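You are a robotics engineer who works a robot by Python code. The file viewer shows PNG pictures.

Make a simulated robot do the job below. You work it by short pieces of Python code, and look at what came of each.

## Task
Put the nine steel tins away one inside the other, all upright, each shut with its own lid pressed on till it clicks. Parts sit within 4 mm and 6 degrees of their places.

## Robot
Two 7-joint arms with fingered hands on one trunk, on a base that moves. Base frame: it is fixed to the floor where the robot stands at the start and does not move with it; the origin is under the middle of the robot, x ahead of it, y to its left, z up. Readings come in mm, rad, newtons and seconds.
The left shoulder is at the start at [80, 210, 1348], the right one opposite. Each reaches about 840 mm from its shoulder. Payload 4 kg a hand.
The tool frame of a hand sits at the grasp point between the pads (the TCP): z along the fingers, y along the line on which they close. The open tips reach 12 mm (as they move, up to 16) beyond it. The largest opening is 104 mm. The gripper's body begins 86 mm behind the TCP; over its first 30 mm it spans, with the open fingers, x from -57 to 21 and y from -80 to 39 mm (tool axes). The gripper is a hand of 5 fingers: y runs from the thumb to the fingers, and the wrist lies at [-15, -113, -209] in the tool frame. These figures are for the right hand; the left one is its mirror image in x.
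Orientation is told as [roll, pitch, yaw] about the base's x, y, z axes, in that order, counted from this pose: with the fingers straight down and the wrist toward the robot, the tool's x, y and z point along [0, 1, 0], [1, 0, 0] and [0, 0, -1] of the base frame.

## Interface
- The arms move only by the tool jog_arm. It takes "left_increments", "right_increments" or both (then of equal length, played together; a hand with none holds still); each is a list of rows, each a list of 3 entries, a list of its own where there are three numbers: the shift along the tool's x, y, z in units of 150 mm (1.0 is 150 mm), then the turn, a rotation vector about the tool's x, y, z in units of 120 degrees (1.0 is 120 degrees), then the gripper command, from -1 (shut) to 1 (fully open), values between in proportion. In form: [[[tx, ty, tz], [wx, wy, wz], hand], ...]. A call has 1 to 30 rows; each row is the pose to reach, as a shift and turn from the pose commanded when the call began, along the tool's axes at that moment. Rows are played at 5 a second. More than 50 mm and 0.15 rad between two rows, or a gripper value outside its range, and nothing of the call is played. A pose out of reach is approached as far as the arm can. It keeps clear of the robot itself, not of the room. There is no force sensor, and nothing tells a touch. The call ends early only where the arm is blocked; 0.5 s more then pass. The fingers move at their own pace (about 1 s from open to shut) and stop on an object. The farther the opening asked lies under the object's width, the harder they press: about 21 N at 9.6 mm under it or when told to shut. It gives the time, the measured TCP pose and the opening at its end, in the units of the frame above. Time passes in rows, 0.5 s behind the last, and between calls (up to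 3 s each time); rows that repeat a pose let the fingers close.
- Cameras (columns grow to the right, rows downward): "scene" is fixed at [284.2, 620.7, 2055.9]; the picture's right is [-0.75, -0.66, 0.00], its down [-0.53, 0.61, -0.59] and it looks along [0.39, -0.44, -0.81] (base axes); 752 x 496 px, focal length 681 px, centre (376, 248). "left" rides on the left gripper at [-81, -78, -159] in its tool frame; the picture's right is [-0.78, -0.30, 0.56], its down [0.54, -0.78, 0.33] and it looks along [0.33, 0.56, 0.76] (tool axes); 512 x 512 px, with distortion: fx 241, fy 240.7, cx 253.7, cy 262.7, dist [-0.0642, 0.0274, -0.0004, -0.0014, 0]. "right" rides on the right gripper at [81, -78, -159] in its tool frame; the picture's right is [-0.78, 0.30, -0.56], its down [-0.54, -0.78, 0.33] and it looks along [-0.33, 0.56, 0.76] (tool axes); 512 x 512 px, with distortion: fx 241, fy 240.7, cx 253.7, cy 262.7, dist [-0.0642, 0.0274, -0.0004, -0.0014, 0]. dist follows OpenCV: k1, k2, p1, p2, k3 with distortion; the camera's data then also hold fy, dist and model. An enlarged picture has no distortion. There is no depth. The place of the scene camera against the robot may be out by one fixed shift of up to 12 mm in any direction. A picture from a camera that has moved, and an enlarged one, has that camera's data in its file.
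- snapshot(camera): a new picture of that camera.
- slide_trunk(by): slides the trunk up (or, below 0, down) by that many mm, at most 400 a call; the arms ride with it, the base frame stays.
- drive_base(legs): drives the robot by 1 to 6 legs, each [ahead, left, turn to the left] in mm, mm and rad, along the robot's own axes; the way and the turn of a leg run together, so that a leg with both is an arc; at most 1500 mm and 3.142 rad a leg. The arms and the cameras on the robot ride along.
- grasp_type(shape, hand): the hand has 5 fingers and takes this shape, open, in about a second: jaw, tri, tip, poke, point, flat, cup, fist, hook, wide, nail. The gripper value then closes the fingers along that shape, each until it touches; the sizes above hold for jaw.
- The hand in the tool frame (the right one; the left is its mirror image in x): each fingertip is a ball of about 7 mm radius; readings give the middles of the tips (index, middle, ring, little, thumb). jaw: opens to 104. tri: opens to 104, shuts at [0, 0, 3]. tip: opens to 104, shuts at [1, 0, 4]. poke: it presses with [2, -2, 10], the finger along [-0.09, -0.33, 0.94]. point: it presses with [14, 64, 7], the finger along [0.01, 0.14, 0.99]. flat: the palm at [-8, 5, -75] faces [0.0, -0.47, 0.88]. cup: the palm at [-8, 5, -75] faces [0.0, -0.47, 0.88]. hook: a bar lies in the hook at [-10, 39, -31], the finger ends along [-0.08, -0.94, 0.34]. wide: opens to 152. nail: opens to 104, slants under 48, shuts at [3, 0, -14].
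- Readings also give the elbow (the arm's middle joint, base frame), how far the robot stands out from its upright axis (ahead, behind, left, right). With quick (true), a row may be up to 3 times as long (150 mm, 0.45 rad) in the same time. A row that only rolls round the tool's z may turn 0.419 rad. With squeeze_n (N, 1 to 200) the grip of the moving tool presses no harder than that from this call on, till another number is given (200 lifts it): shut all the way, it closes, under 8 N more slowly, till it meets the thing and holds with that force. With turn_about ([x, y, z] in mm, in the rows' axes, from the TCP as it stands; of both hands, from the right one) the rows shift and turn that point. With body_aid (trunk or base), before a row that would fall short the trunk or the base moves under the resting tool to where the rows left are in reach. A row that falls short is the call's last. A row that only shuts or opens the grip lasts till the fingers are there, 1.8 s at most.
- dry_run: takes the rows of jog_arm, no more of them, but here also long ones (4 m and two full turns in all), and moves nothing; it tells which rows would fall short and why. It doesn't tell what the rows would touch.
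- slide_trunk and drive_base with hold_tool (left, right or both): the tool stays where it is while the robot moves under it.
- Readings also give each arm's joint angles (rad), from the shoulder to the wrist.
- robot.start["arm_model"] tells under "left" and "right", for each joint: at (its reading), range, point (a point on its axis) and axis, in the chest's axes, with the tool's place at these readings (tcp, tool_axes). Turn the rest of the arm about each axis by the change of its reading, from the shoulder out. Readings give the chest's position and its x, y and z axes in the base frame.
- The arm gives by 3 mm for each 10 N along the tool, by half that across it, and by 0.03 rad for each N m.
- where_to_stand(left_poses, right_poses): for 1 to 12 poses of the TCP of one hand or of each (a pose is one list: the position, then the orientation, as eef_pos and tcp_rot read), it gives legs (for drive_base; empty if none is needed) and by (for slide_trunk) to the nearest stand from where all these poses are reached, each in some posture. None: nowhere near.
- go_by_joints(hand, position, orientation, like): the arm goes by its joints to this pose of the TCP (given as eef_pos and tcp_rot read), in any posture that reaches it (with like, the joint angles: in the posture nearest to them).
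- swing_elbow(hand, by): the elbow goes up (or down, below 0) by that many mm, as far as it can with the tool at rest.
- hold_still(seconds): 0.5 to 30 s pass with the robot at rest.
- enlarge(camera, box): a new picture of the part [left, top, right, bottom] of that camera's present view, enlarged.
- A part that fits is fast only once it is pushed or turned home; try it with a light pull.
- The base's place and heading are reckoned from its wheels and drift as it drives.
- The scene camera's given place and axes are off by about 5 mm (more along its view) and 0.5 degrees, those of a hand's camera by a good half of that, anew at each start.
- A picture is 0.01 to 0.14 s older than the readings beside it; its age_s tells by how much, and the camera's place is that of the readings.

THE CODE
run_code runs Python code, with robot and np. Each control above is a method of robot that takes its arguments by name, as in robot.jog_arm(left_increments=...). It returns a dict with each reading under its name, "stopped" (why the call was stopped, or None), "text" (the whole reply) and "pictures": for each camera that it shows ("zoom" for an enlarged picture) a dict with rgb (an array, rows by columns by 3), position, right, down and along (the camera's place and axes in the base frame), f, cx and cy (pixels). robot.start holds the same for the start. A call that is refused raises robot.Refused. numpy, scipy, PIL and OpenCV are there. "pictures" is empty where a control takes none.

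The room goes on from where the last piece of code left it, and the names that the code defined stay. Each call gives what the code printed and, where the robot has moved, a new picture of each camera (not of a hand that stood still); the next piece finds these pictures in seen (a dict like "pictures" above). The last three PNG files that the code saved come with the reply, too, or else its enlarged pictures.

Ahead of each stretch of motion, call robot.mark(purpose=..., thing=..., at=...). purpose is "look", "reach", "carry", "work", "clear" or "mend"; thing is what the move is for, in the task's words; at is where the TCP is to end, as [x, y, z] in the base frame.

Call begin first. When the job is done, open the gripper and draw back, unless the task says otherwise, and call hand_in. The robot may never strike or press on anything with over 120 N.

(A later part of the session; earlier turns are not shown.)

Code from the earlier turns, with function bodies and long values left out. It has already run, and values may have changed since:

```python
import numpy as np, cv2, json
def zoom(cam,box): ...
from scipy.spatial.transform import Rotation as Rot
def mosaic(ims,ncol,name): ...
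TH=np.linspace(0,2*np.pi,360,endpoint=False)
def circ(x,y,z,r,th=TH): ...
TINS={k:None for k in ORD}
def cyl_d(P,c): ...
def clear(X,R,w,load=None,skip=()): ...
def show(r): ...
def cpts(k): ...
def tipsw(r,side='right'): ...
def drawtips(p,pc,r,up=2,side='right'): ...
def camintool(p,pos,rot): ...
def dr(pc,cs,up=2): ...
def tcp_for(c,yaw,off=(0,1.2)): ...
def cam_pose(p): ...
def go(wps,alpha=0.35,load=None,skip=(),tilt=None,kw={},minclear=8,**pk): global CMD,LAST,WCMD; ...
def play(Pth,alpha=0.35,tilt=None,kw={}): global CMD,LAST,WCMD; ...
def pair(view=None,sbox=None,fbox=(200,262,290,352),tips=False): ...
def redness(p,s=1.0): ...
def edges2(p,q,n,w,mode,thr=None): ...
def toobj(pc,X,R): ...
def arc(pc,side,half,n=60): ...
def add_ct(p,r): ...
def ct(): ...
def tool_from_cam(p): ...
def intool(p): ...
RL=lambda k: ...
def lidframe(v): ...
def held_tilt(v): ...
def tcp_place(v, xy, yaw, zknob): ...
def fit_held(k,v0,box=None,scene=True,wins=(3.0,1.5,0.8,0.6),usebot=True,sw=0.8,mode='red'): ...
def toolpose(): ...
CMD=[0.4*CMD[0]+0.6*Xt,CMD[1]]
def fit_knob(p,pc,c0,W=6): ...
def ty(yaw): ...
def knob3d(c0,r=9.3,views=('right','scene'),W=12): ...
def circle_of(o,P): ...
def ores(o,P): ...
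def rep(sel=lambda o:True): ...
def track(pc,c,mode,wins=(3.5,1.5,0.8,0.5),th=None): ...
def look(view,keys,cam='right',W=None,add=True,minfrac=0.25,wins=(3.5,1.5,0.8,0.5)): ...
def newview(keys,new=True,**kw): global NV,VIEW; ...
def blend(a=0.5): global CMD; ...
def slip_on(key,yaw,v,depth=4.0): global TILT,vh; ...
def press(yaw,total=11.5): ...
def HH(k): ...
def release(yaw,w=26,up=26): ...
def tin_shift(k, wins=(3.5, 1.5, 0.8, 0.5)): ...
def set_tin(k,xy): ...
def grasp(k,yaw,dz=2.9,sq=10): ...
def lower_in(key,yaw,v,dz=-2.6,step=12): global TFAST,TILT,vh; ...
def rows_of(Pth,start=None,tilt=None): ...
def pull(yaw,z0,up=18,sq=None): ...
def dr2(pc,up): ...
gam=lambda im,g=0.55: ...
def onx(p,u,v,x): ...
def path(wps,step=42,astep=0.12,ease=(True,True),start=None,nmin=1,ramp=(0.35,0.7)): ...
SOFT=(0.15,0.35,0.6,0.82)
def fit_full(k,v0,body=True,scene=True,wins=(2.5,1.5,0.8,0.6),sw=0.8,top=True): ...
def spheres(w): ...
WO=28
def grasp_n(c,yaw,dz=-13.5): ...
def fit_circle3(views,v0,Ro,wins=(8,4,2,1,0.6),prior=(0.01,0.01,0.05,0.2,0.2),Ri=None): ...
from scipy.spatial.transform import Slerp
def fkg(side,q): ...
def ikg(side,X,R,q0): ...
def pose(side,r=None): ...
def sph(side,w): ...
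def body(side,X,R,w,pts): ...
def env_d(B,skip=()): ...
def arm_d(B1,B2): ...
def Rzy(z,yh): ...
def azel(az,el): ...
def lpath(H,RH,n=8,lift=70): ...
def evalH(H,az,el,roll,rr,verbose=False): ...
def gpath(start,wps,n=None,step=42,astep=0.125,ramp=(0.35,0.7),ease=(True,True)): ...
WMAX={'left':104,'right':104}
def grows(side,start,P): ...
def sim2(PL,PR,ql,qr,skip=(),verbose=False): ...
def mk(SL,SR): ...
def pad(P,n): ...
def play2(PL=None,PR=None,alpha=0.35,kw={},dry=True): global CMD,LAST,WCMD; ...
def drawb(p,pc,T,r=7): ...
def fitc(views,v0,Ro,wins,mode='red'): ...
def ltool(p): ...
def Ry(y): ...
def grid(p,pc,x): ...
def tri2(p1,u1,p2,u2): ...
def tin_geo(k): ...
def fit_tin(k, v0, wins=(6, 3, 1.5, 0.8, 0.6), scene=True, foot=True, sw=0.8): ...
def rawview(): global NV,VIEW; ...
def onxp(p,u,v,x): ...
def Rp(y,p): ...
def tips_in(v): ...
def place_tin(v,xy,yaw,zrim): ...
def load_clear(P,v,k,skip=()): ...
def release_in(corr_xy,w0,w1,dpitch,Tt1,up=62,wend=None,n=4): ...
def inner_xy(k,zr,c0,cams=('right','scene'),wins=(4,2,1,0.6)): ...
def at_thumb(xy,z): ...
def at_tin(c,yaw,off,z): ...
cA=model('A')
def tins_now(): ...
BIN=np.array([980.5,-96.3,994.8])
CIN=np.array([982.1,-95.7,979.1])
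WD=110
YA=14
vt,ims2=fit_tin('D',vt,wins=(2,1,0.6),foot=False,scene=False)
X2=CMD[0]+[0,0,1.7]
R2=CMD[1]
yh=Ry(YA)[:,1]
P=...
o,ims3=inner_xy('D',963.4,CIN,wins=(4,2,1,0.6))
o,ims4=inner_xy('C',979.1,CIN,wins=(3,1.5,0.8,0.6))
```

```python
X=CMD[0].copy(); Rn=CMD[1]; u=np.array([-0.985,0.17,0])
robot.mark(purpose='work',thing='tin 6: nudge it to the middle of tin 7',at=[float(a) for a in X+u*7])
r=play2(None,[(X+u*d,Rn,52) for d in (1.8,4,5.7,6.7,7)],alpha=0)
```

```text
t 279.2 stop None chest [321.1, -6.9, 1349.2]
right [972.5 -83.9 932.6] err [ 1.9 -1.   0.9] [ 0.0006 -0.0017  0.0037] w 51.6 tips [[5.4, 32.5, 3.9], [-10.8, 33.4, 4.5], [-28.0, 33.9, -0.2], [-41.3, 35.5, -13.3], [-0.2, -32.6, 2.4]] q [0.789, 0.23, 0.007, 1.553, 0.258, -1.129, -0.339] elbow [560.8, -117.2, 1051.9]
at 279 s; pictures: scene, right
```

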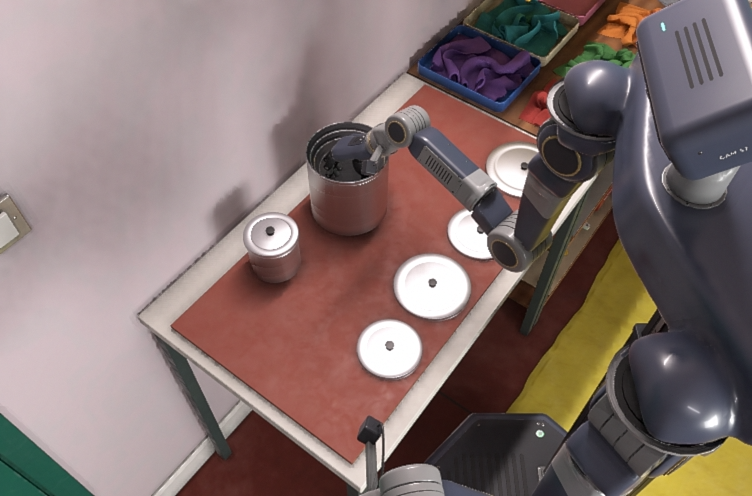

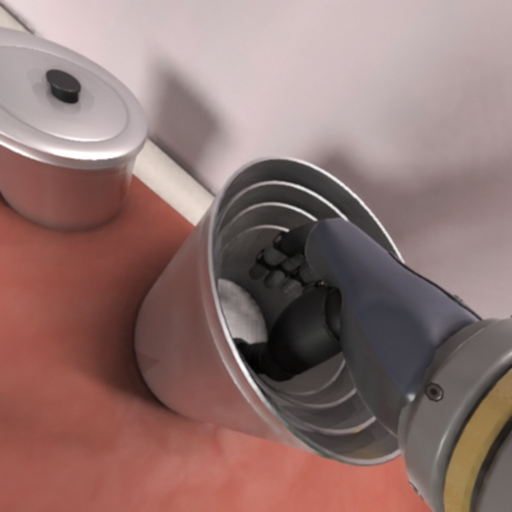

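```python
seen['right']=robot.snapshot(camera='right')['pictures']['right']
ims=newview(['A'])
o,ims3=inner_xy('D',963.4,CIN+[2,0,0],wins=(4,2,1,0.6)); o,ims4=inner_xy('C',979.1,CIN,wins=(3,1.5,0.8,0.6))
mosaic(ims3+ims4,2,'m1.png')
```

```text
r75 A 97 shift [-1.7 -0.1] OK
r75A:0.20mm
r75 [ 1.4285  0.0604 -0.0599 -0.0009 -0.0007  0.0008] tool [973.3 -82.9 931.5] read [972.5, -83.9, 932.6] cmd [970.6 -82.9 931.7] knob z 850.76
right D [981.  -94.9] 0.28 | A [980.8 -95.9] 0.28 | offset [0.2 1. ]
scene D [979.6 -97.6] 0.21 | A [979.8 -96.9] 0.74 | offset [-0.1 -0.7]
right C [982.4 -94.7] 0.34 | A [980.1 -97.1] 0.29 | offset [2.3 2.4]
scene C [981.5 -95.4] 0.42 | A [979.8 -96.9] 0.78 | offset [1.7 1.5]
at 279 s; pictures: m1.png
```

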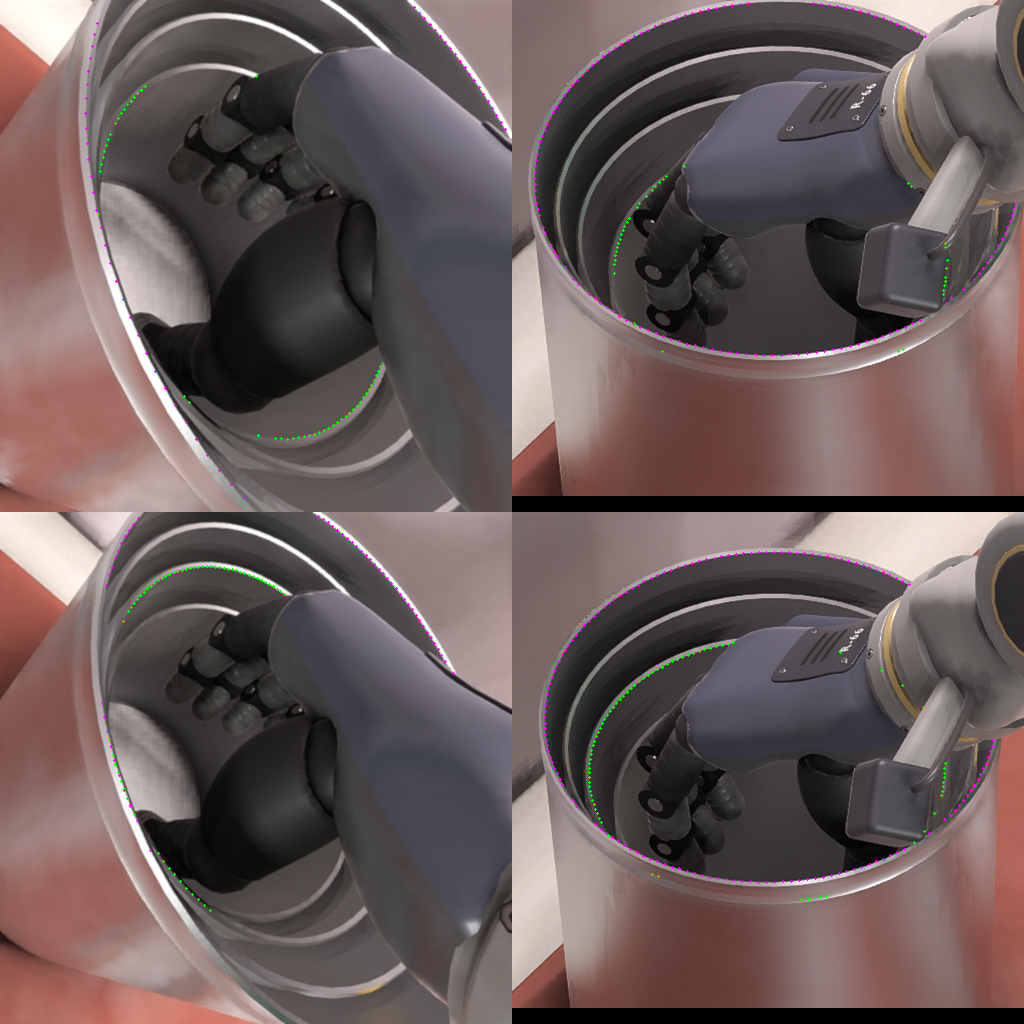

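```python
Xt,Rt=toolpose()
for tl in (0,3):
    Rw=Rot.from_euler('y',-tl,degrees=True).as_matrix(); rv=Rot.from_matrix(Rt.T@Rw@np.linalg.inv(Rt.T@np.eye(3))@Rot.from_rotvec([np.radians(2.85),np.radians(-2.34),0]).as_matrix()).as_rotvec()
    v_,ims=fit_tin('D',np.r_[Rt.T@(np.array([980.3,-96,963.4+tl])-Xt),rv[:2]],wins=(3,2,1,0.6),foot=False)
mosaic([cv2.resize((255*(i/255.)**0.7).astype(np.uint8),None,fx=1.5,fy=1.5) for i in ims],2,'m1.png')
```

```text
inliers ['68/84', '0/0']
  inliers ['38/65', '0/0']
rim centre in tool [-12.42   6.33 -31.47] tilt deg [ 4.01 -2.25] scene shift [-1.8 -1.9 -0.8] | world rim [981.1 -95.  962.8] foot [979.4 -95.6 840.4] axis deg [0.8 0.3]
  inliers ['68/82', '0/0']
  inliers ['42/64', '0/0']
rim centre in tool [-12.34   6.38 -31.53] tilt deg [ 4.11 -2.26] scene shift [-1.8 -2.  -0.9] | world rim [981.1 -94.9 962.9] foot [979.3 -95.6 840.5] axis deg [0.9 0.3]
at 279 s; pictures: m1.png
```

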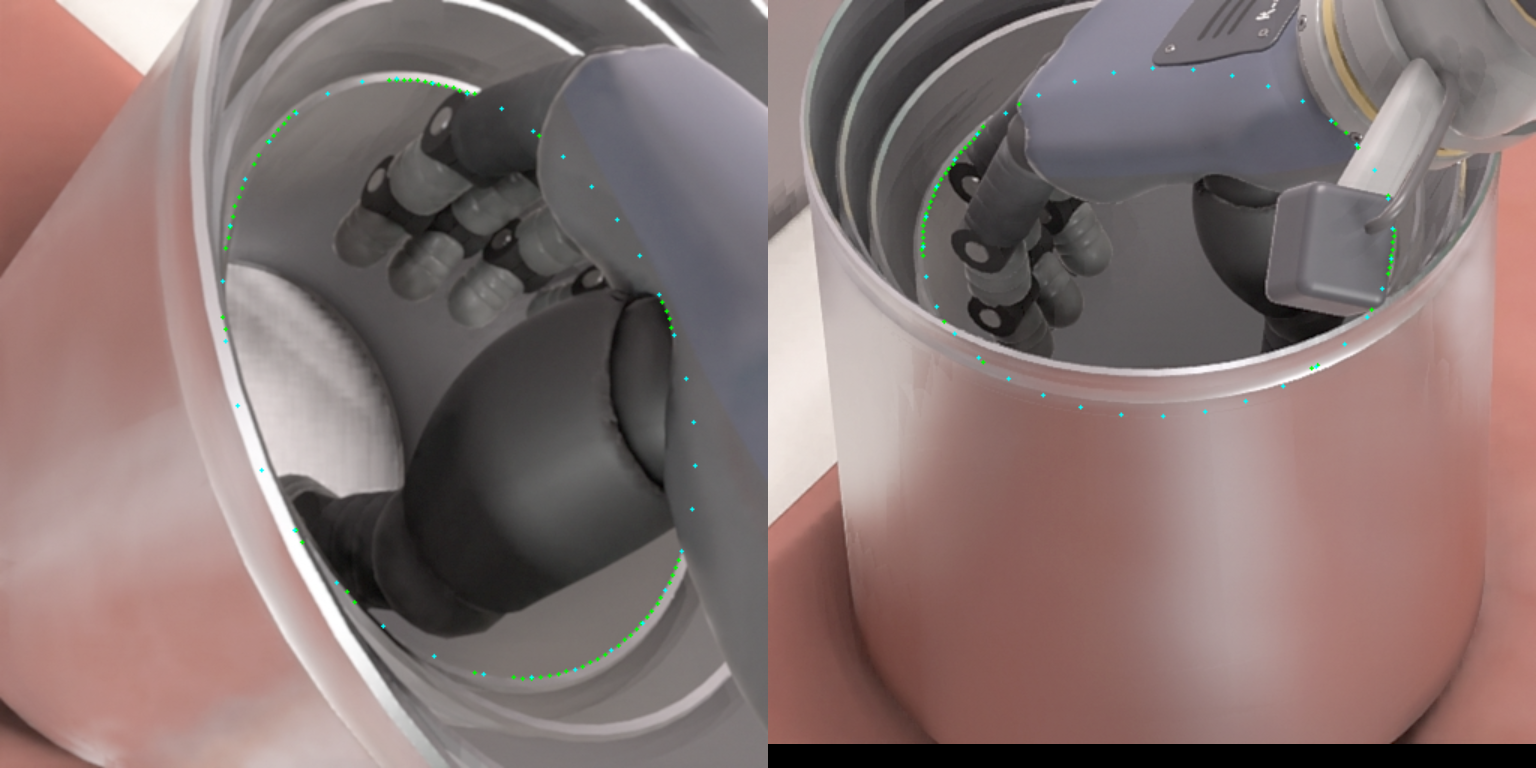

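```python
X=CMD[0].copy(); Rn=CMD[1]; Xo=X-u*4.0
robot.mark(purpose='clear',thing='tin 6, set inside tin 7',at=[float(Xo[0]),float(Xo[1]+10),1042.])
P=[(X-u*2.5+[0,0,0.5],Rn,46),(Xo+[0,0,5],Rn,40)]+gpath((Xo+[0,0,5],Rn,40),[(Xo+[0,0,55],Rn,40),(Xo+[0,12,112],Ry(YA),40)],step=36,ramp=(0.45,0.8))
r=play2(None,P,alpha=0.35)
r=robot.grasp_type(shape='nail',hand='right'); LAST=r; WCMD=104; WMAX['right']=104
YW=22; cEk=np.array([989.9,125.4,947.0]); NOFF=(2.5,-1.0)
g=tcp_for(cEk,YW,NOFF); XE=np.array([g[0],g[1],cEk[2]+7])
P=gpath((CMD[0],CMD[1],104),[(np.array([982,20,1045.]),Ry(18),70),(XE+[0,-14,40],Ry(YW),34),(XE,Ry(YW),WO)],step=40,ramp=(0.3,0.6))
print([(p[0].round().tolist(),clear(p[0],p[1],p[2],skip=('E',))[0]) for p in P])
robot.mark(purpose='reach',thing='knob of shut tin 5',at=[float(XE[0]),float(XE[1]),float(cEk[2]-11)])
r=play2(None,P,alpha=0.35)
```

```text
t 281.1 stop None chest [321.1, -6.9, 1349.2]
right [ 973.8  -72.5 1044.9] err [-0.7 -0.9  1.2] [ 0.0017 -0.0027 -0.0073] w 40.5 tips [[6.4, 27.9, 3.6], [-11.1, 27.0, 3.9], [-27.6, 28.0, -0.4], [-42.1, 28.7, -12.4], [-0.4, -27.8, 3.4]] q [0.78, 0.443, -0.068, 1.726, 0.166, -1.527, -0.176] elbow [624.5, -119.9, 1071.1]
[([975.0, -61.0, 1044.0], 38), ([977.0, -40.0, 1045.0], 38), ([980.0, -5.0, 1045.0], 39), ([983.0, 31.0, 1044.0], 48), ([987.0, 64.0, 1032.0], 63), ([991.0, 93.0, 1012.0], 68), ([992.0, 115.0, 985.0], 77), ([992.0, 121.0, 964.0], 81), ([992.0, 123.0, 954.0], 84)]
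t 284.4 stop None chest [321.6, -7.5, 1349.3]
right [992.3 123.3 952.2] err [ 0.5 -0.2 -1.8] [-0.0034  0.003   0.001 ] w 29.3 tips [[1.7, 21.1, -13.6], [-8.7, -3.0, -47.2], [-25.6, -6.7, -56.0], [-36.3, -7.4, -61.0], [1.9, -23.2, -16.5]] q [0.419, 0.508, -0.22, 1.302, 0.017, -1.157, 0.145] elbow [639.1, -79.8, 1077.8]
at 284 s; pictures: scene, right
```

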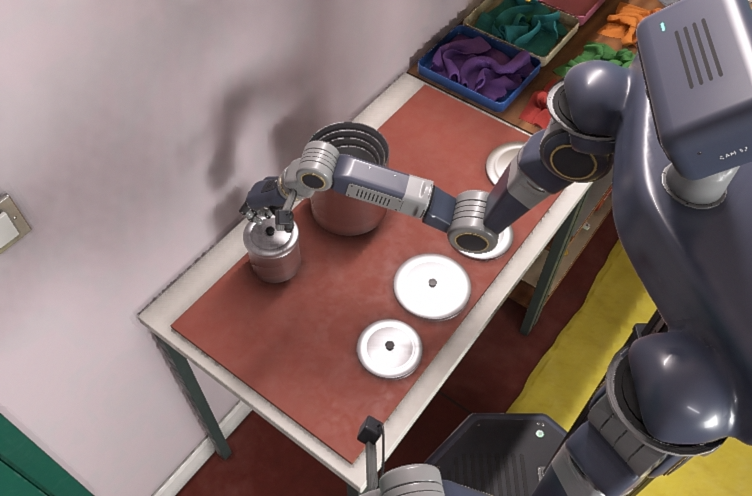

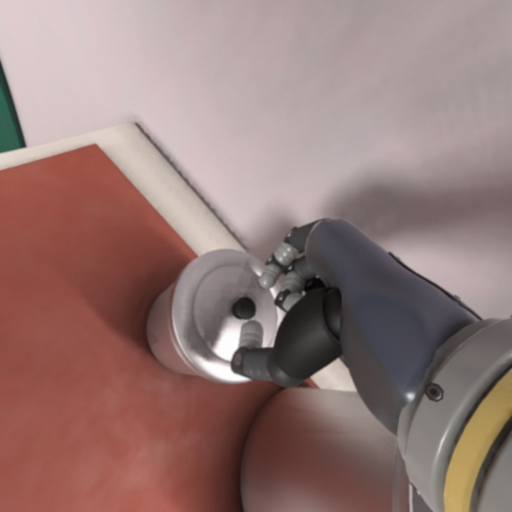

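```python
rawview(); Xt,Rt=toolpose()
vi,ims=fit_full('e',np.r_[Rt.T@(cEk-Xt),0,0],body=True,wins=(3,1.5,0.8,0.6))
o,i1=inner_xy('D',963.4,CIN,cams=('scene',)); o,i2=inner_xy('C',979.1,CIN,cams=('scene',),wins=(2,1,0.6)); o,i3=inner_xy('B',994.8,BIN,cams=('scene',),wins=(2,1,0.6))
mosaic(ims+i1,3,'m1.png')
```

```text
tool [991.1 123.4 953. ] read [992.3, 123.3, 952.2] cmd [992.  123.4 953.4]
  inliers ['54/57', '30/33', '43/50', '54/54']
  inliers ['47/48', '24/40', '51/54', '51/53']
knob top in tool [ 1.94 -0.06  6.55] tilt deg [-0.24  0.14] scene shift [-0.8  0.2  0.8] | world skirt [990.3 125.1 925. ] foot [990.3 125.2 829.1] axis deg [-0. -0.]
scene D [979.  -96.1] 0.31 | A [979.9 -97.1] 0.45 | offset [-0.9  1. ]
scene C [981.5 -95.4] 0.38 | A [979.9 -97.1] 0.54 | offset [1.6 1.7]
scene B [979.8 -96.1] 0.46 | A [979.9 -97. ] 0.54 | offset [-0.1  0.9]
at 284 s; pictures: m1.png
```

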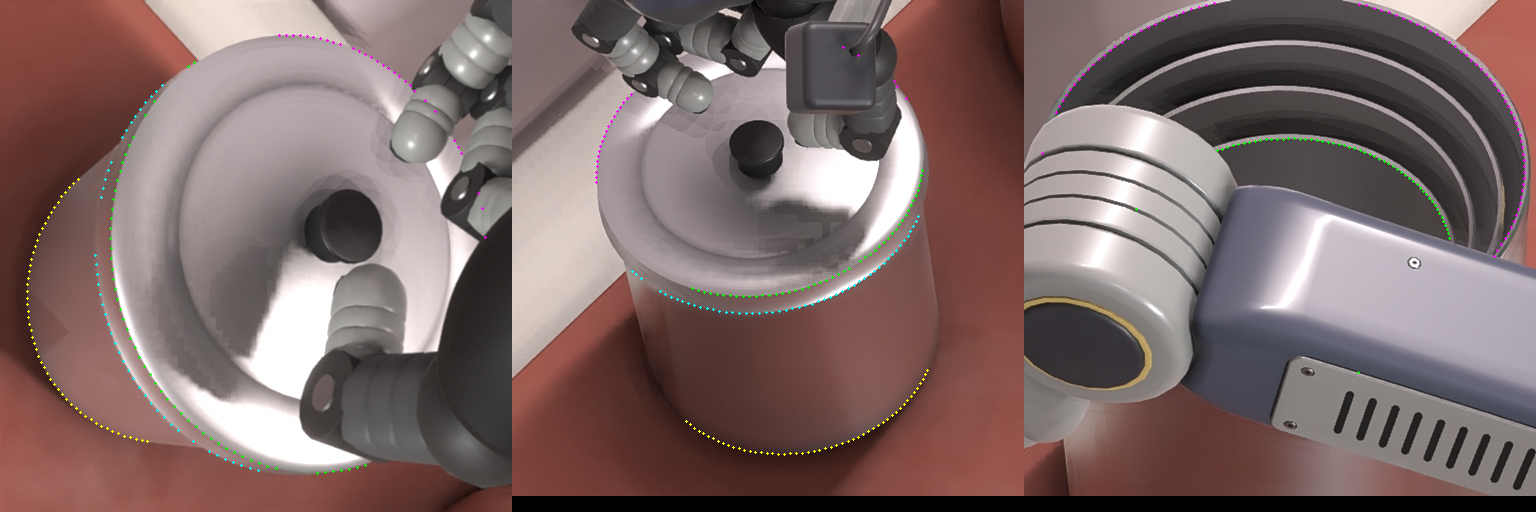

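```python
Rn=Ry(YW); XG=CMD[0]+CMD[1]@(vi[:3]-np.array([2.5,-1.0,-11.3])); print(XG)
P=gpath((CMD[0],CMD[1],WO),[(XG+[0,0,11],Rn,WO),(XG,Rn,WO)],step=6,ease=(False,True))
P+=[P[-1],(XG,Rn,0)]
r=play2(None,P,alpha=0,kw=dict(squeeze_n=200))
v1,ims=fit_full('e',[2.5,-1,-11,0,0],body=False,scene=False,wins=(3,1.5,0.8,0.6))
robot.mark(purpose='carry',thing='shut tin 5 with the four smaller ones inside, into tin 6',at=[981.,-98.,953.])
r=play2(None,[(XG+[0,0,dz],Rn,0) for dz in (1,2.5,4.5,7,10,13,15)],alpha=0)
v2,ims2=fit_full('e',v1+np.array([0,0,2,0,0]),body=False,scene=False,wins=(4,2,1.2,0.8,0.6))
mosaic(ims+ims2,2,'m1.png')
```

```text
[993.01634899 123.2160929  935.51417122]
t 287.3 stop None chest [319.9, -7.4, 1350.7]
right [992.2 123.6 937.2] err [-0.8  0.4  1.7] [-0.0015  0.0037  0.001 ] w 11.3 tips [[2.7, 11.4, -13.2], [-9.2, -2.9, -52.3], [-24.4, -7.1, -60.8], [-35.8, -7.1, -66.2], [3.0, -14.3, -14.4]] q [0.419, 0.497, -0.22, 1.258, 0.016, -1.105, 0.143] elbow [634.8, -78.4, 1075.4]
  inliers ['56/58', '25/29', '48/50']
knob top in tool [ 2.71 -1.21 -9.54] tilt deg [0.04 0.35] scene shift [0. 0. 0.] | world skirt [988.9 125.5 941.1] foot  axis deg [ 0.3 -0.1]
t 289.2 stop None chest [322.1, -7.3, 1350.1]
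right [992.9 124.1 951.9] err [-0.1  0.9  1.4] [-0.0034  0.003   0.002 ] w 9.8 tips [[2.7, 11.4, -13.2], [-7.9, -3.6, -54.4], [-24.9, -4.8, -61.5], [-37.5, -7.1, -66.7], [3.0, -14.8, -14.1]] q [0.417, 0.51, -0.216, 1.29, 0.017, -1.147, 0.143] elbow [640.0, -79.1, 1076.4]
  inliers ['48/53', '29/32', '47/47']
knob top in tool [ 2.75 -1.66 -8.65] tilt deg [-1.45 -1.22] scene shift [0. 0. 0.] | world skirt [989.2 125.1 940.2] foot  axis deg [-1.6  0.8]
at 289 s; pictures: scene, right, m1.png
```

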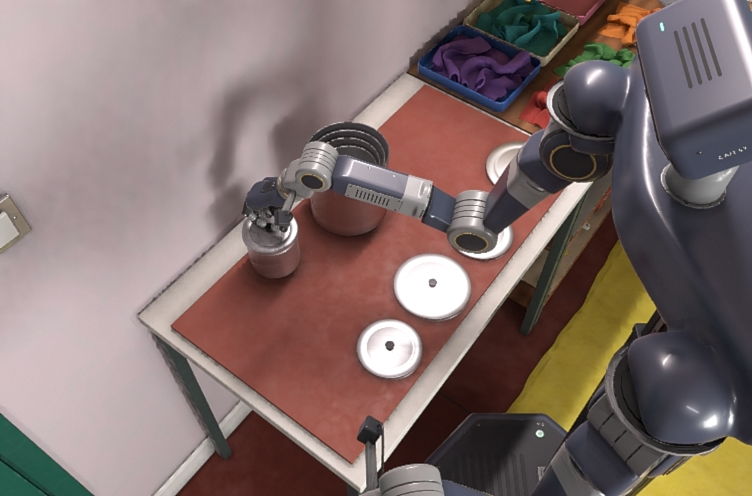

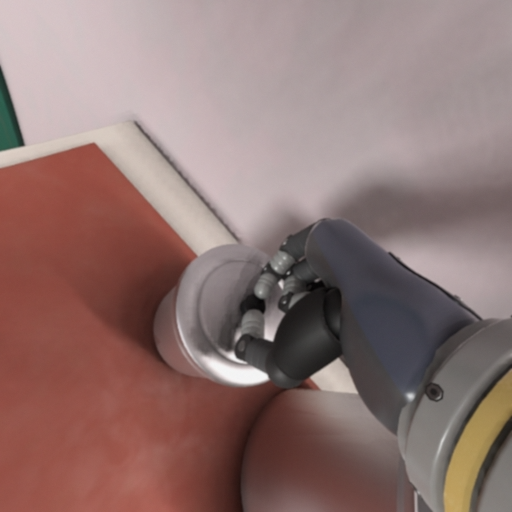

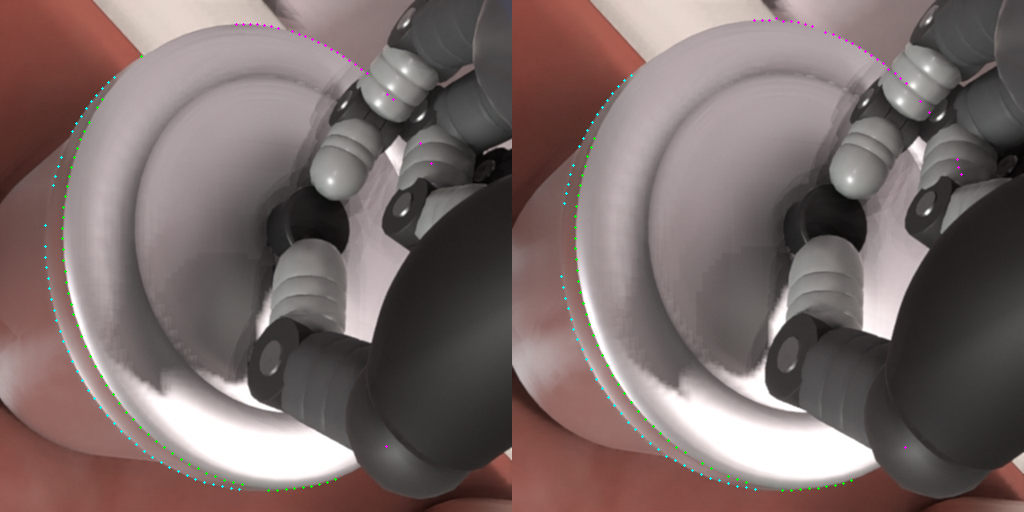

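```python
rawview(); v2,ims=fit_full('e',v2,body=True,wins=(3,1.5,0.8,0.6)); zk=zoom('right',[205,255,305,355])
r=robot.hold_still(seconds=2.0); LAST=r; print(r['time_s'],r['right_fingertips'],r['right_width'])
v3,ims2=fit_full('e',v2,body=True,wins=(2,1.2,0.8,0.6)); zk2=zoom('right',[205,255,305,355])
mosaic(ims2+[zk['rgb'],zk2['rgb']],2,'m1.png')
```

```text
tool [993.6 123.8 949.9] read [992.9, 124.1, 951.9] cmd [993.  123.2 950.5]
  inliers ['51/55', '22/26', '41/47', '54/54']
  inliers ['47/48', '26/50', '49/54', '52/53']
knob top in tool [ 2.93 -1.84 -8.2 ] tilt deg [-2.55 -3.28] scene shift [-0.6 -0.2  0.5] | world skirt [992.1 125.  936.7] foot [997.9 121.2 841. ] axis deg [-3.5  2.3]
293.5 [[2.7, 11.4, -13.2], [-8.0, -2.9, -58.9], [-24.7, -3.6, -65.8], [-37.0, -6.3, -70.3], [3.0, -14.8, -14.1]] 8.9
  inliers ['53/57', '23/26', '40/43', '54/54']
  inliers ['50/50', '26/53', '47/54', '52/53']
knob top in tool [ 2.81 -1.72 -8.23] tilt deg [-2.25 -3.58] scene shift [-0.7 -0.2  0.6] | world skirt [992.2 124.7 936.7] foot [997.8 120.3 841. ] axis deg [-3.3  2.6]
at 293 s; pictures: scene, m1.png
```

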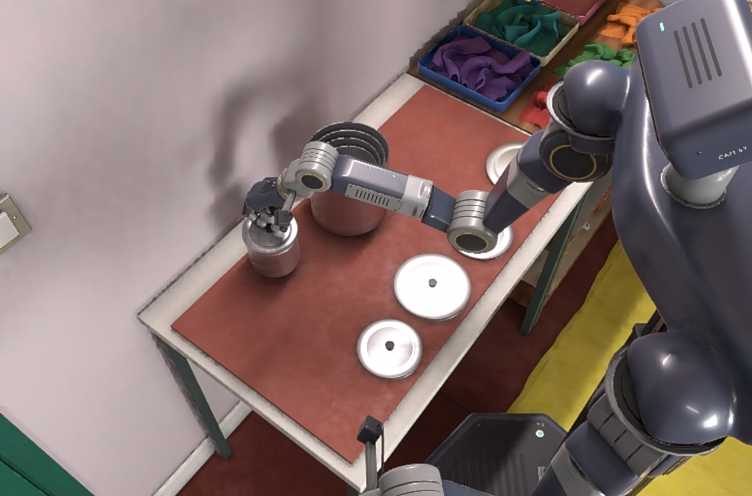

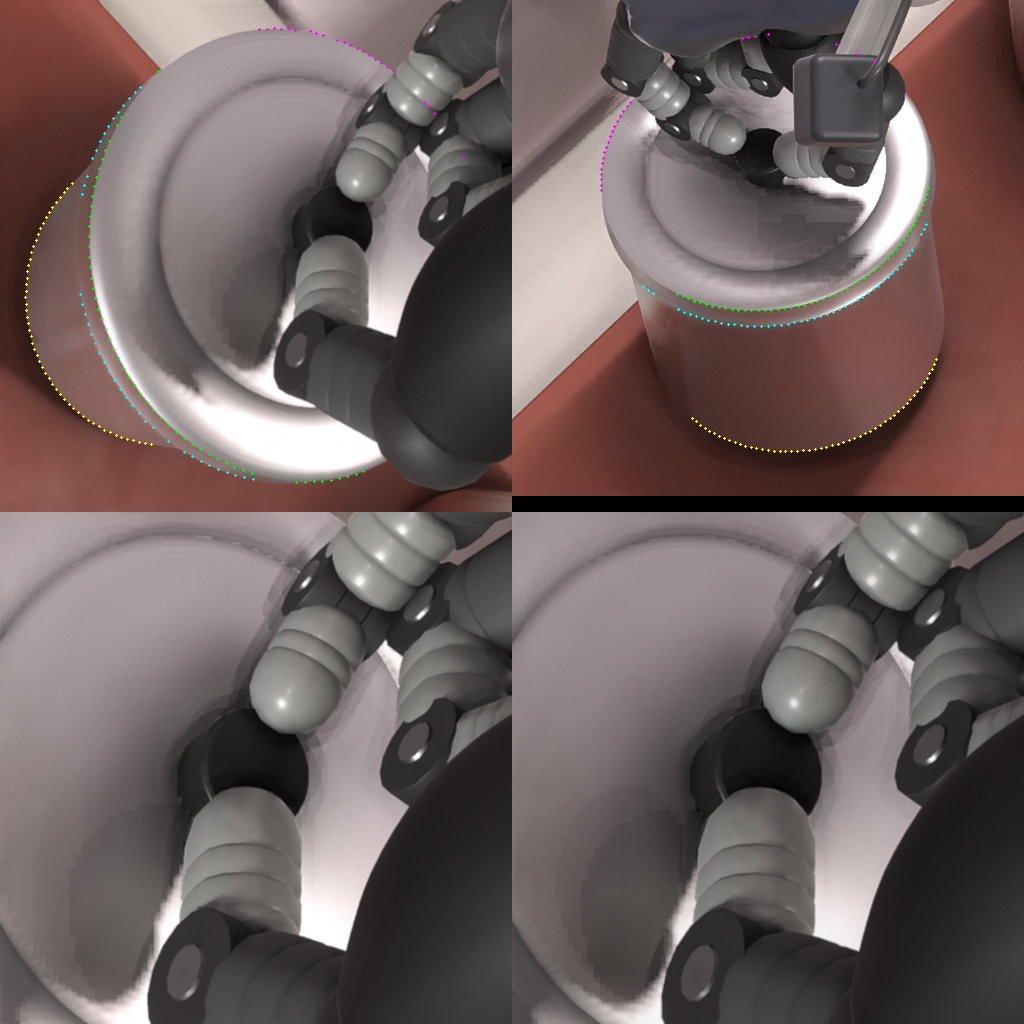

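```python
RE=Ry(YW)@held_tilt(v3); X,R=CMD; RM=Slerp([0,1],Rot.from_matrix([R,RE]))
r=play2(None,[(X+[0,0,dz],RM(a).as_matrix(),0) for a,dz in ((0.12,0.5),(0.37,1.5),(0.65,2.5),(0.88,3.5),(1,4))],alpha=0)
```

```text
t 295.2 stop None chest [322.1, -7.3, 1350.1]
right [993.7 124.3 954.4] err [ 0.7  1.1 -0.1] [-0.0014  0.0023  0.0018] w 8.9 tips [[2.7, 11.4, -13.2], [-8.0, -2.9, -58.9], [-24.7, -3.6, -65.8], [-37.0, -6.3, -70.3], [3.0, -14.8, -14.1]] q [0.431, 0.539, -0.192, 1.271, 0.094, -1.189, 0.113] elbow [646.8, -76.0, 1081.1]
at 295 s; pictures: scene, right
```

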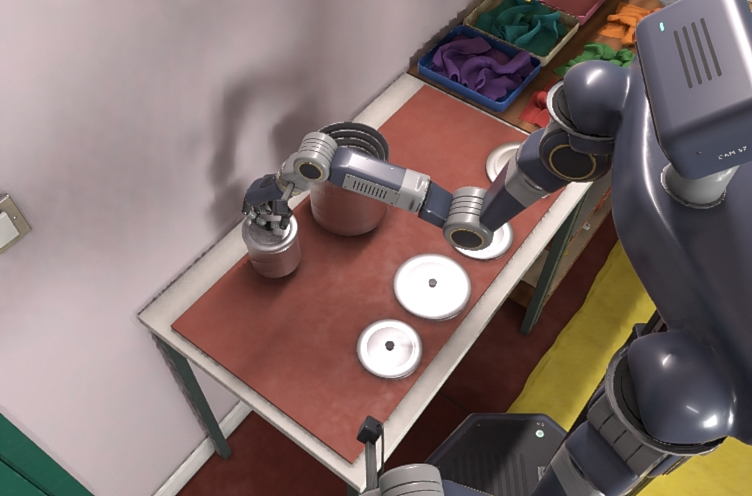

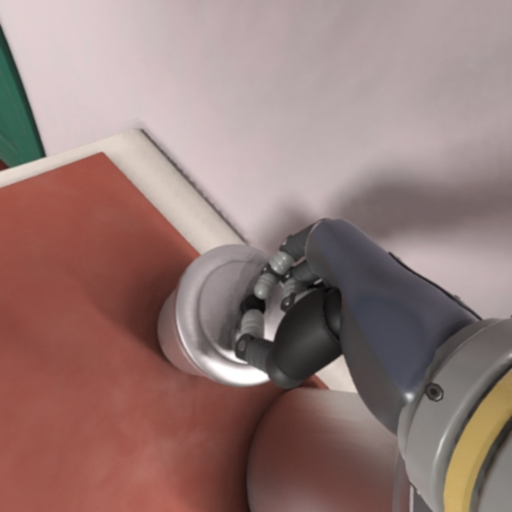

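```python
seen['right']=robot.snapshot(camera='right')['pictures']['right']
rawview(); v4,ims=fit_full('e',v3,body=True,wins=(3,1.5,0.8,0.6)); zk=zoom('right',[205,255,305,355])
r=robot.hold_still(seconds=1.5); LAST=r; print(r['time_s'],r['right_fingertips'],r['right_width'])
v5,ims2=fit_full('e',v4,body=True,wins=(2,1.2,0.8,0.6)); zk2=zoom('right',[205,255,305,355])
mosaic(ims2+[zk['rgb'],zk2['rgb']],2,'m1.png')
```

```text
tool [993.2 124.3 954.8] read [993.7, 124.3, 954.4] cmd [993.  123.2 954.5]
  inliers ['54/56', '20/24', '38/42', '54/54']
  inliers ['45/45', '23/36', '51/54', '54/54']
knob top in tool [ 2.73 -1.71 -8.21] tilt deg [-2.28 -4.52] scene shift [-0.8 -0.3 -0.1] | world skirt [991.2 125.5 941.8] foot [991.7 123.8 845.9] axis deg [-0.3  1. ]
296.9 [[2.7, 11.4, -13.2], [-8.0, -2.9, -58.9], [-24.7, -3.6, -65.8], [-37.0, -6.3, -70.3], [2.9, -15.3, -14.1]] 8.9
  inliers ['54/57', '20/22', '41/44', '54/54']
  inliers ['46/46', '24/34', '52/53', '54/54']
knob top in tool [ 2.26 -1.58 -8.1 ] tilt deg [-2.06 -5.17] scene shift [-1.  -0.3  0.1] | world skirt [991.5 124.8 941.6] foot [992.1 122.  845.8] axis deg [-0.4  1.7]
at 297 s; pictures: scene, m1.png
```

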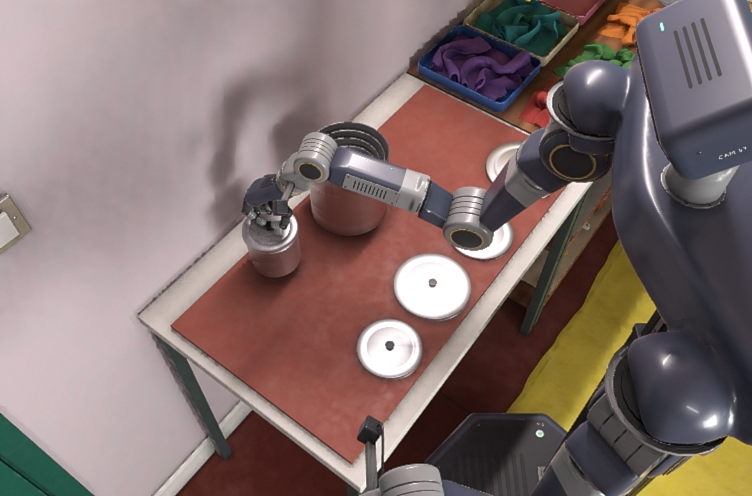

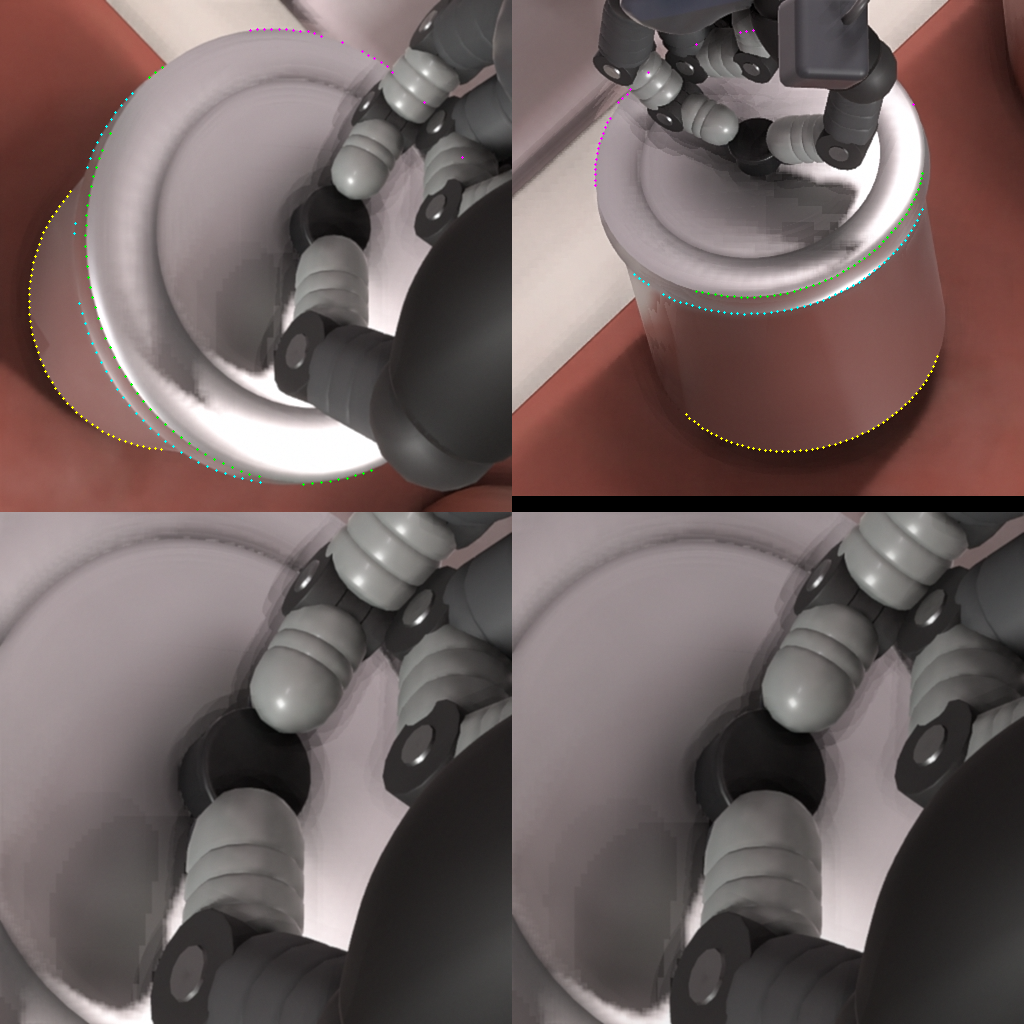

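```python
DIN=np.array([979.3,-96.1,963.4]); BIN=np.array([980.2,-96.2,994.8]); CIN=np.array([981.9,-95.5,979.1])
RINGS=[(cA[0],cA[1],cA[2],85.5),(*BIN,77.0),(*CIN,68.7),(*DIN,60.4)]
def ring_d(W,rad=0,rings=None):
    best=(1e9,None)
    for j,c in enumerate(rings or RINGS):
        dr=np.abs(np.hypot(W[:,0]-c[0],W[:,1]-c[1])-(c[3]+1.2))-1.2; dz=W[:,2]-c[2]
        d=np.where(dz>0,np.hypot(np.maximum(dr,0),dz),dr)-rad; i=d.argmin()
        if d[i]<best[0]: best=(round(float(d[i]),1),'ABCD'[j],int(i))
    return best
def asm_pts(v,k,body=True):
    X0,R0_=lidframe(v); Q=[circ(0,0,-12.4,RL(k)+.6,TH[::6]),circ(0,0,-21.5,RL(k)+.9,TH[::6])]
    if body: Q+=[circ(0,0,z,RL(k)-2.8,TH[::6]) for z in np.linspace(-HH(k),-25,6)]
    return np.concatenate(Q)@R0_.T+X0
ve=np.array([2.4,-1.6,-8.1,np.radians(-2.1),np.radians(-4.3)])
Rc=Ry(YW)@held_tilt([0,0,0,ve[3],np.radians(-0.3)]); X0_,R0_=lidframe(ve); footT=X0_+R0_@[0,0,-HH('e')]
XH=np.array([DIN[0],DIN[1],DIN[2]+11])-Rc@footT; zt=XH[2]+(cA[2]+13-(DIN[2]+11)); X=CMD[0]; print(XH,zt)
P=gpath((X,CMD[1],0),[(X+[0,-2,45],Rc,0),(X+[-2,-22,125],Rc,0),(np.array([987,35,zt]),Rc,0),(np.array([XH[0]+1,XH[1]+35,zt+1]),Rc,0),(XH+[0,3,30],Rc,0),(XH,Rc,0)],step=27,astep=0.03,ramp=SOFT)
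Q=asm_pts(ve,'e'); S=spheres(20)
for p in P: print(p[0].round(),ring_d(Q@p[1].T+p[0]),ring_d(S[:,:3]@p[1].T+p[0],S[:,3]))
print(len(P))
```

```text
[ 978.31558708  -90.20751067 1083.37746309] 1132.4729650008107
[993. 123. 957.] (76.1, 'A', 86) (81.0, 'A', 18)
[993. 123. 962.] (75.9, 'A', 86) (82.6, 'A', 15)
[993. 123. 972.] (75.2, 'A', 146) (83.1, 'A', 15)
[993. 122. 991.] (72.1, 'A', 146) (86.0, 'A', 15)
[ 993.  119. 1017.] (69.2, 'A', 146) (93.6, 'A', 15)
[ 992.  114. 1043.] (63.9, 'A', 146) (104.3, 'A', 15)
[ 991.  106. 1068.] (56.1, 'A', 146) (117.3, 'A', 15)
[ 991.   94. 1091.] (44.0, 'A', 146) (127.4, 'A', 8)
[ 989.   77. 1111.] (26.6, 'A', 146) (131.0, 'A', 8)
[ 988.   56. 1126.] (11.5, 'A', 145) (133.8, 'A', 8)
[ 987.   30. 1133.] (14.6, 'A', 139) (131.2, 'A', 8)
[ 984.    4. 1133.] (13.6, 'A', 135) (127.5, 'A', 8)
[ 982.  -22. 1133.] (12.3, 'A', 131) (126.2, 'A', 0)
[ 980.  -48. 1133.] (10.6, 'A', 124) (128.9, 'A', 0)
[ 979.  -73. 1128.] (14.7, 'A', 177) (127.9, 'A', 1)
[ 978.  -88. 1112.] (20.9, 'B', 179) (116.6, 'A', 1)
[ 978.  -90. 1097.] (13.9, 'C', 127) (102.9, 'A', 1)
[ 978.  -90. 1087.] (12.2, 'C', 133) (94.9, 'A', 1)
[ 978.  -90. 1083.] (9.9, 'D', 120) (91.4, 'A', 1)
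19
at 297 s; pictures: none, as the robot has not moved
```

```python
TINS.pop('E',None)
r=play2(None,P,alpha=0.3)
```

```text
t 300.9 stop None chest [322.1, -7.0, 1349.7]
right [ 979.7  -90.8 1083.9] err [ 1.4 -0.6  0.5] [ 0.0013 -0.0012  0.0009] w 8.6 tips [[4.5, 12.4, -12.9], [-8.0, -2.9, -58.9], [-24.7, -3.6, -65.8], [-37.0, -6.3, -70.3], [0.8, -14.5, -13.7]] q [0.829, 0.595, -0.023, 1.681, 0.281, -1.707, -0.346] elbow [665.0, -128.6, 1089.7]
at 301 s; pictures: scene, right
```

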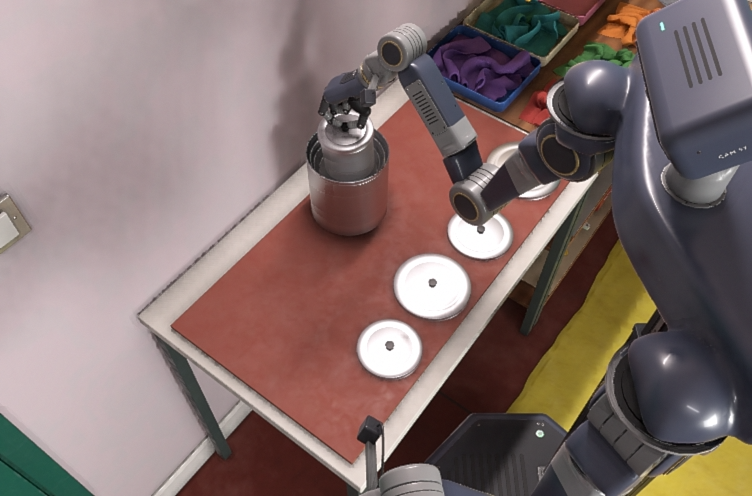

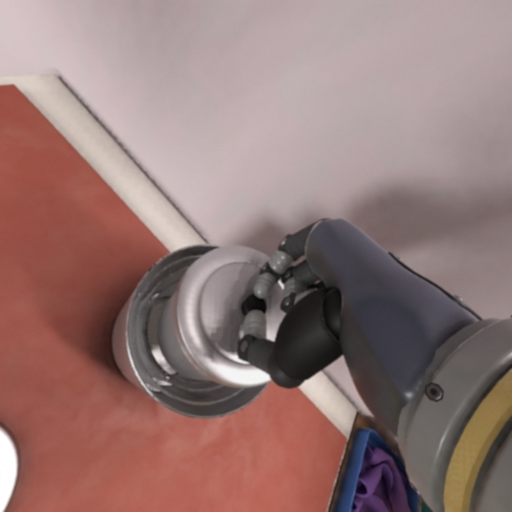

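```python
rawview(); v6,ims=fit_full('e',ve,body=False,wins=(4,2,1.2,0.8,0.6))
Xt,Rt=toolpose(); X0_,R0_=lidframe(v6); print('foot',(Xt+Rt@(X0_+R0_@[0,0,-HH('e')])).round(1),'D',DIN)
zs2=zoom('scene',[296,96,400,200])
mosaic(ims+[zs2['rgb'][:,120:632]],3,'m1.png')
```

```text
tool [ 977.6  -90.  1084.7] read [979.7, -90.8, 1083.9] cmd [ 978.7  -90.4 1083.5]
  inliers ['54/54', '24/24', '52/54']
  inliers ['35/35', '36/45', '48/53']
knob top in tool [ 2.31 -1.01 -8.27] tilt deg [ 1.26 -4.18] scene shift [-0.7  0.8  0.2] | world skirt [ 975.5  -90.  1071.6] foot  axis deg [1.6 4.9]
foot [972.9 -98.2 976. ] D [979.3 -96.1 963.4]
at 302 s; pictures: m1.png
```

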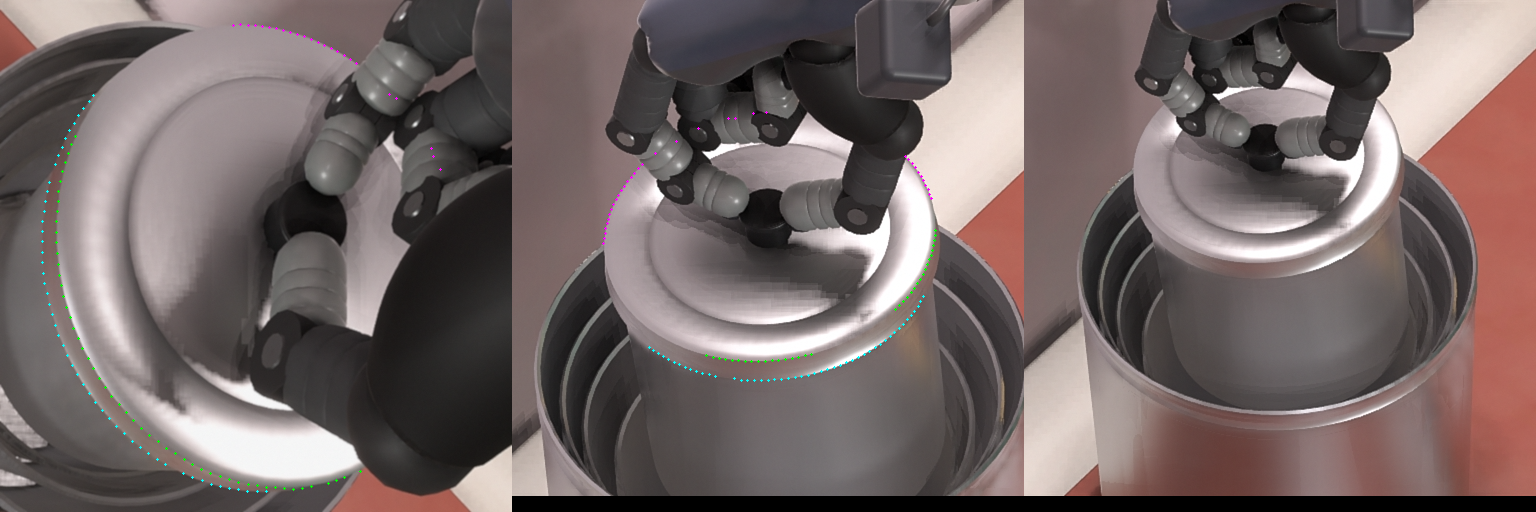

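```python
R2=Ry(YW)@held_tilt(v6); X,R=CMD; RM=Slerp([0,1],Rot.from_matrix([R,R2])); tg=DIN[:2]+[0.4,0.1]
def atk(z): return np.array([tg[0],tg[1],z])-R2@v6[:3]
Xa=atk(X[2]+8.2-8); X2=atk(960.4)
P=[(X+(Xa-X)*np.array([a,a,b]),RM(a).as_matrix(),0) for a,b in ((0.15,0.05),(0.48,0.2),(0.82,0.5),(1,1))]
P2=gpath((Xa,R2,0),[(X2+[0,0,30],R2,0)],step=20,ramp=(0.45,0.75),ease=(True,False))
P+=P2+[(X2+[0,0,dz],R2,0) for dz in (19,11,5.5,2.2,0.6,0)]
print([p[0].round(1).tolist() for p in P])
r=play2(None,P,alpha=0,dry=False)
```

```text
[[979.1, -91.4, 1083.1], [980.0, -93.6, 1081.9], [981.0, -95.9, 1079.4], [981.4, -97.1, 1075.3], [981.4, -97.1, 1067.3], [981.4, -97.1, 1053.8], [981.4, -97.1, 1035.9], [981.4, -97.1, 1017.9], [981.4, -97.1, 1000.0], [981.4, -97.1, 982.0], [981.4, -97.1, 971.0], [981.4, -97.1, 963.0], [981.4, -97.1, 957.5], [981.4, -97.1, 954.2], [981.4, -97.1, 952.6], [981.4, -97.1, 952.0]]
t 305.1 stop None chest [321.6, -8.0, 1349.6]
right [980.7 -98.1 954.5] err [-0.7 -1.   2.5] [-0.0027 -0.0065  0.0017] w 8.3 tips [[4.5, 12.4, -12.9], [-8.0, -2.9, -58.9], [-24.7, -3.6, -65.8], [-37.0, -6.3, -70.3], [3.5, -14.0, -15.0]] q [0.848, 0.347, 0.042, 1.496, 0.386, -1.292, -0.532] elbow [597.7, -121.1, 1058.9]
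at 305 s; pictures: scene, right
```

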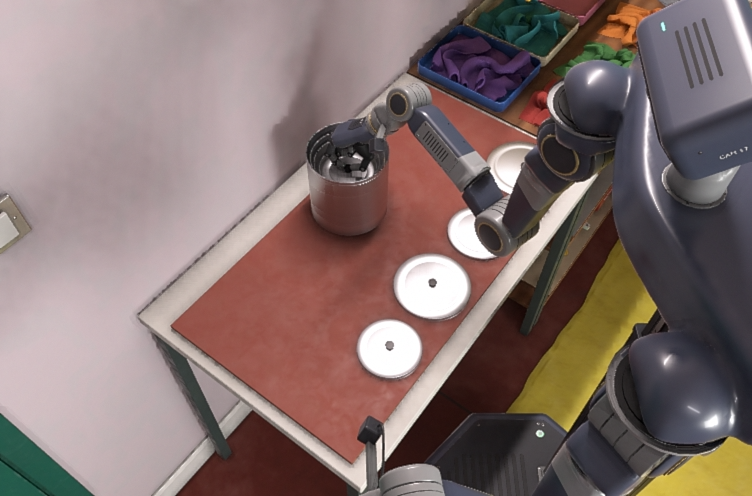

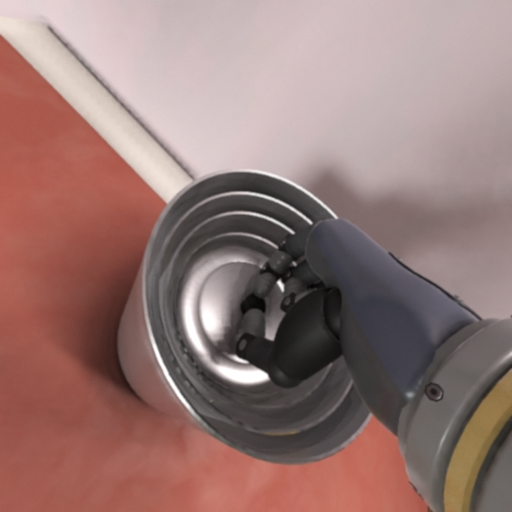

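```python
newview(['A']); v7,ims=fit_full('e',v6,body=False,scene=False,wins=(3,1.5,0.8,0.6))
o,i1=inner_xy('D',963.4,DIN,wins=(3,1.5,0.8,0.6)); o,i2=inner_xy('C',979.1,CIN,wins=(2,1,0.6))
mosaic([(255*(i/255.)**0.7).astype(np.uint8) for i in ims+i1],3,'m1.png')
```

```text
r80 A 95 shift [0.6 1.3] OK
r80A:0.10mm
r80 [-0.4108 -1.0209  0.3009 -0.0012  0.0008 -0.001 ] tool [980.8 -97.  955. ] read [980.7, -98.1, 954.5] cmd [981.4 -97.1 952. ] knob z 850.82
  inliers ['0/0', '26/28', '26/35']
knob top in tool [ 2.22 -1.26 -8.97] tilt deg [ 2.06 -4.35] scene shift [0. 0. 0.] | world skirt [978.7 -96.3 942.6] foot  axis deg [0.4 0.6]
right D [979.3 -95.8] 0.36 | A [978.8 -96.6] 0.13 | offset [0.5 0.7]
scene D [979.  -96.3] 0.24 | A [979.7 -96.8] 0.63 | offset [-0.7  0.5]
right C [981.6 -94.9] 0.33 | A [979.8 -96.9] 0.26 | offset [1.7 2. ]
scene C [981.6 -95.4] 0.37 | A [979.8 -96.9] 0.6 | offset [1.8 1.4]
at 305 s; pictures: m1.png
```

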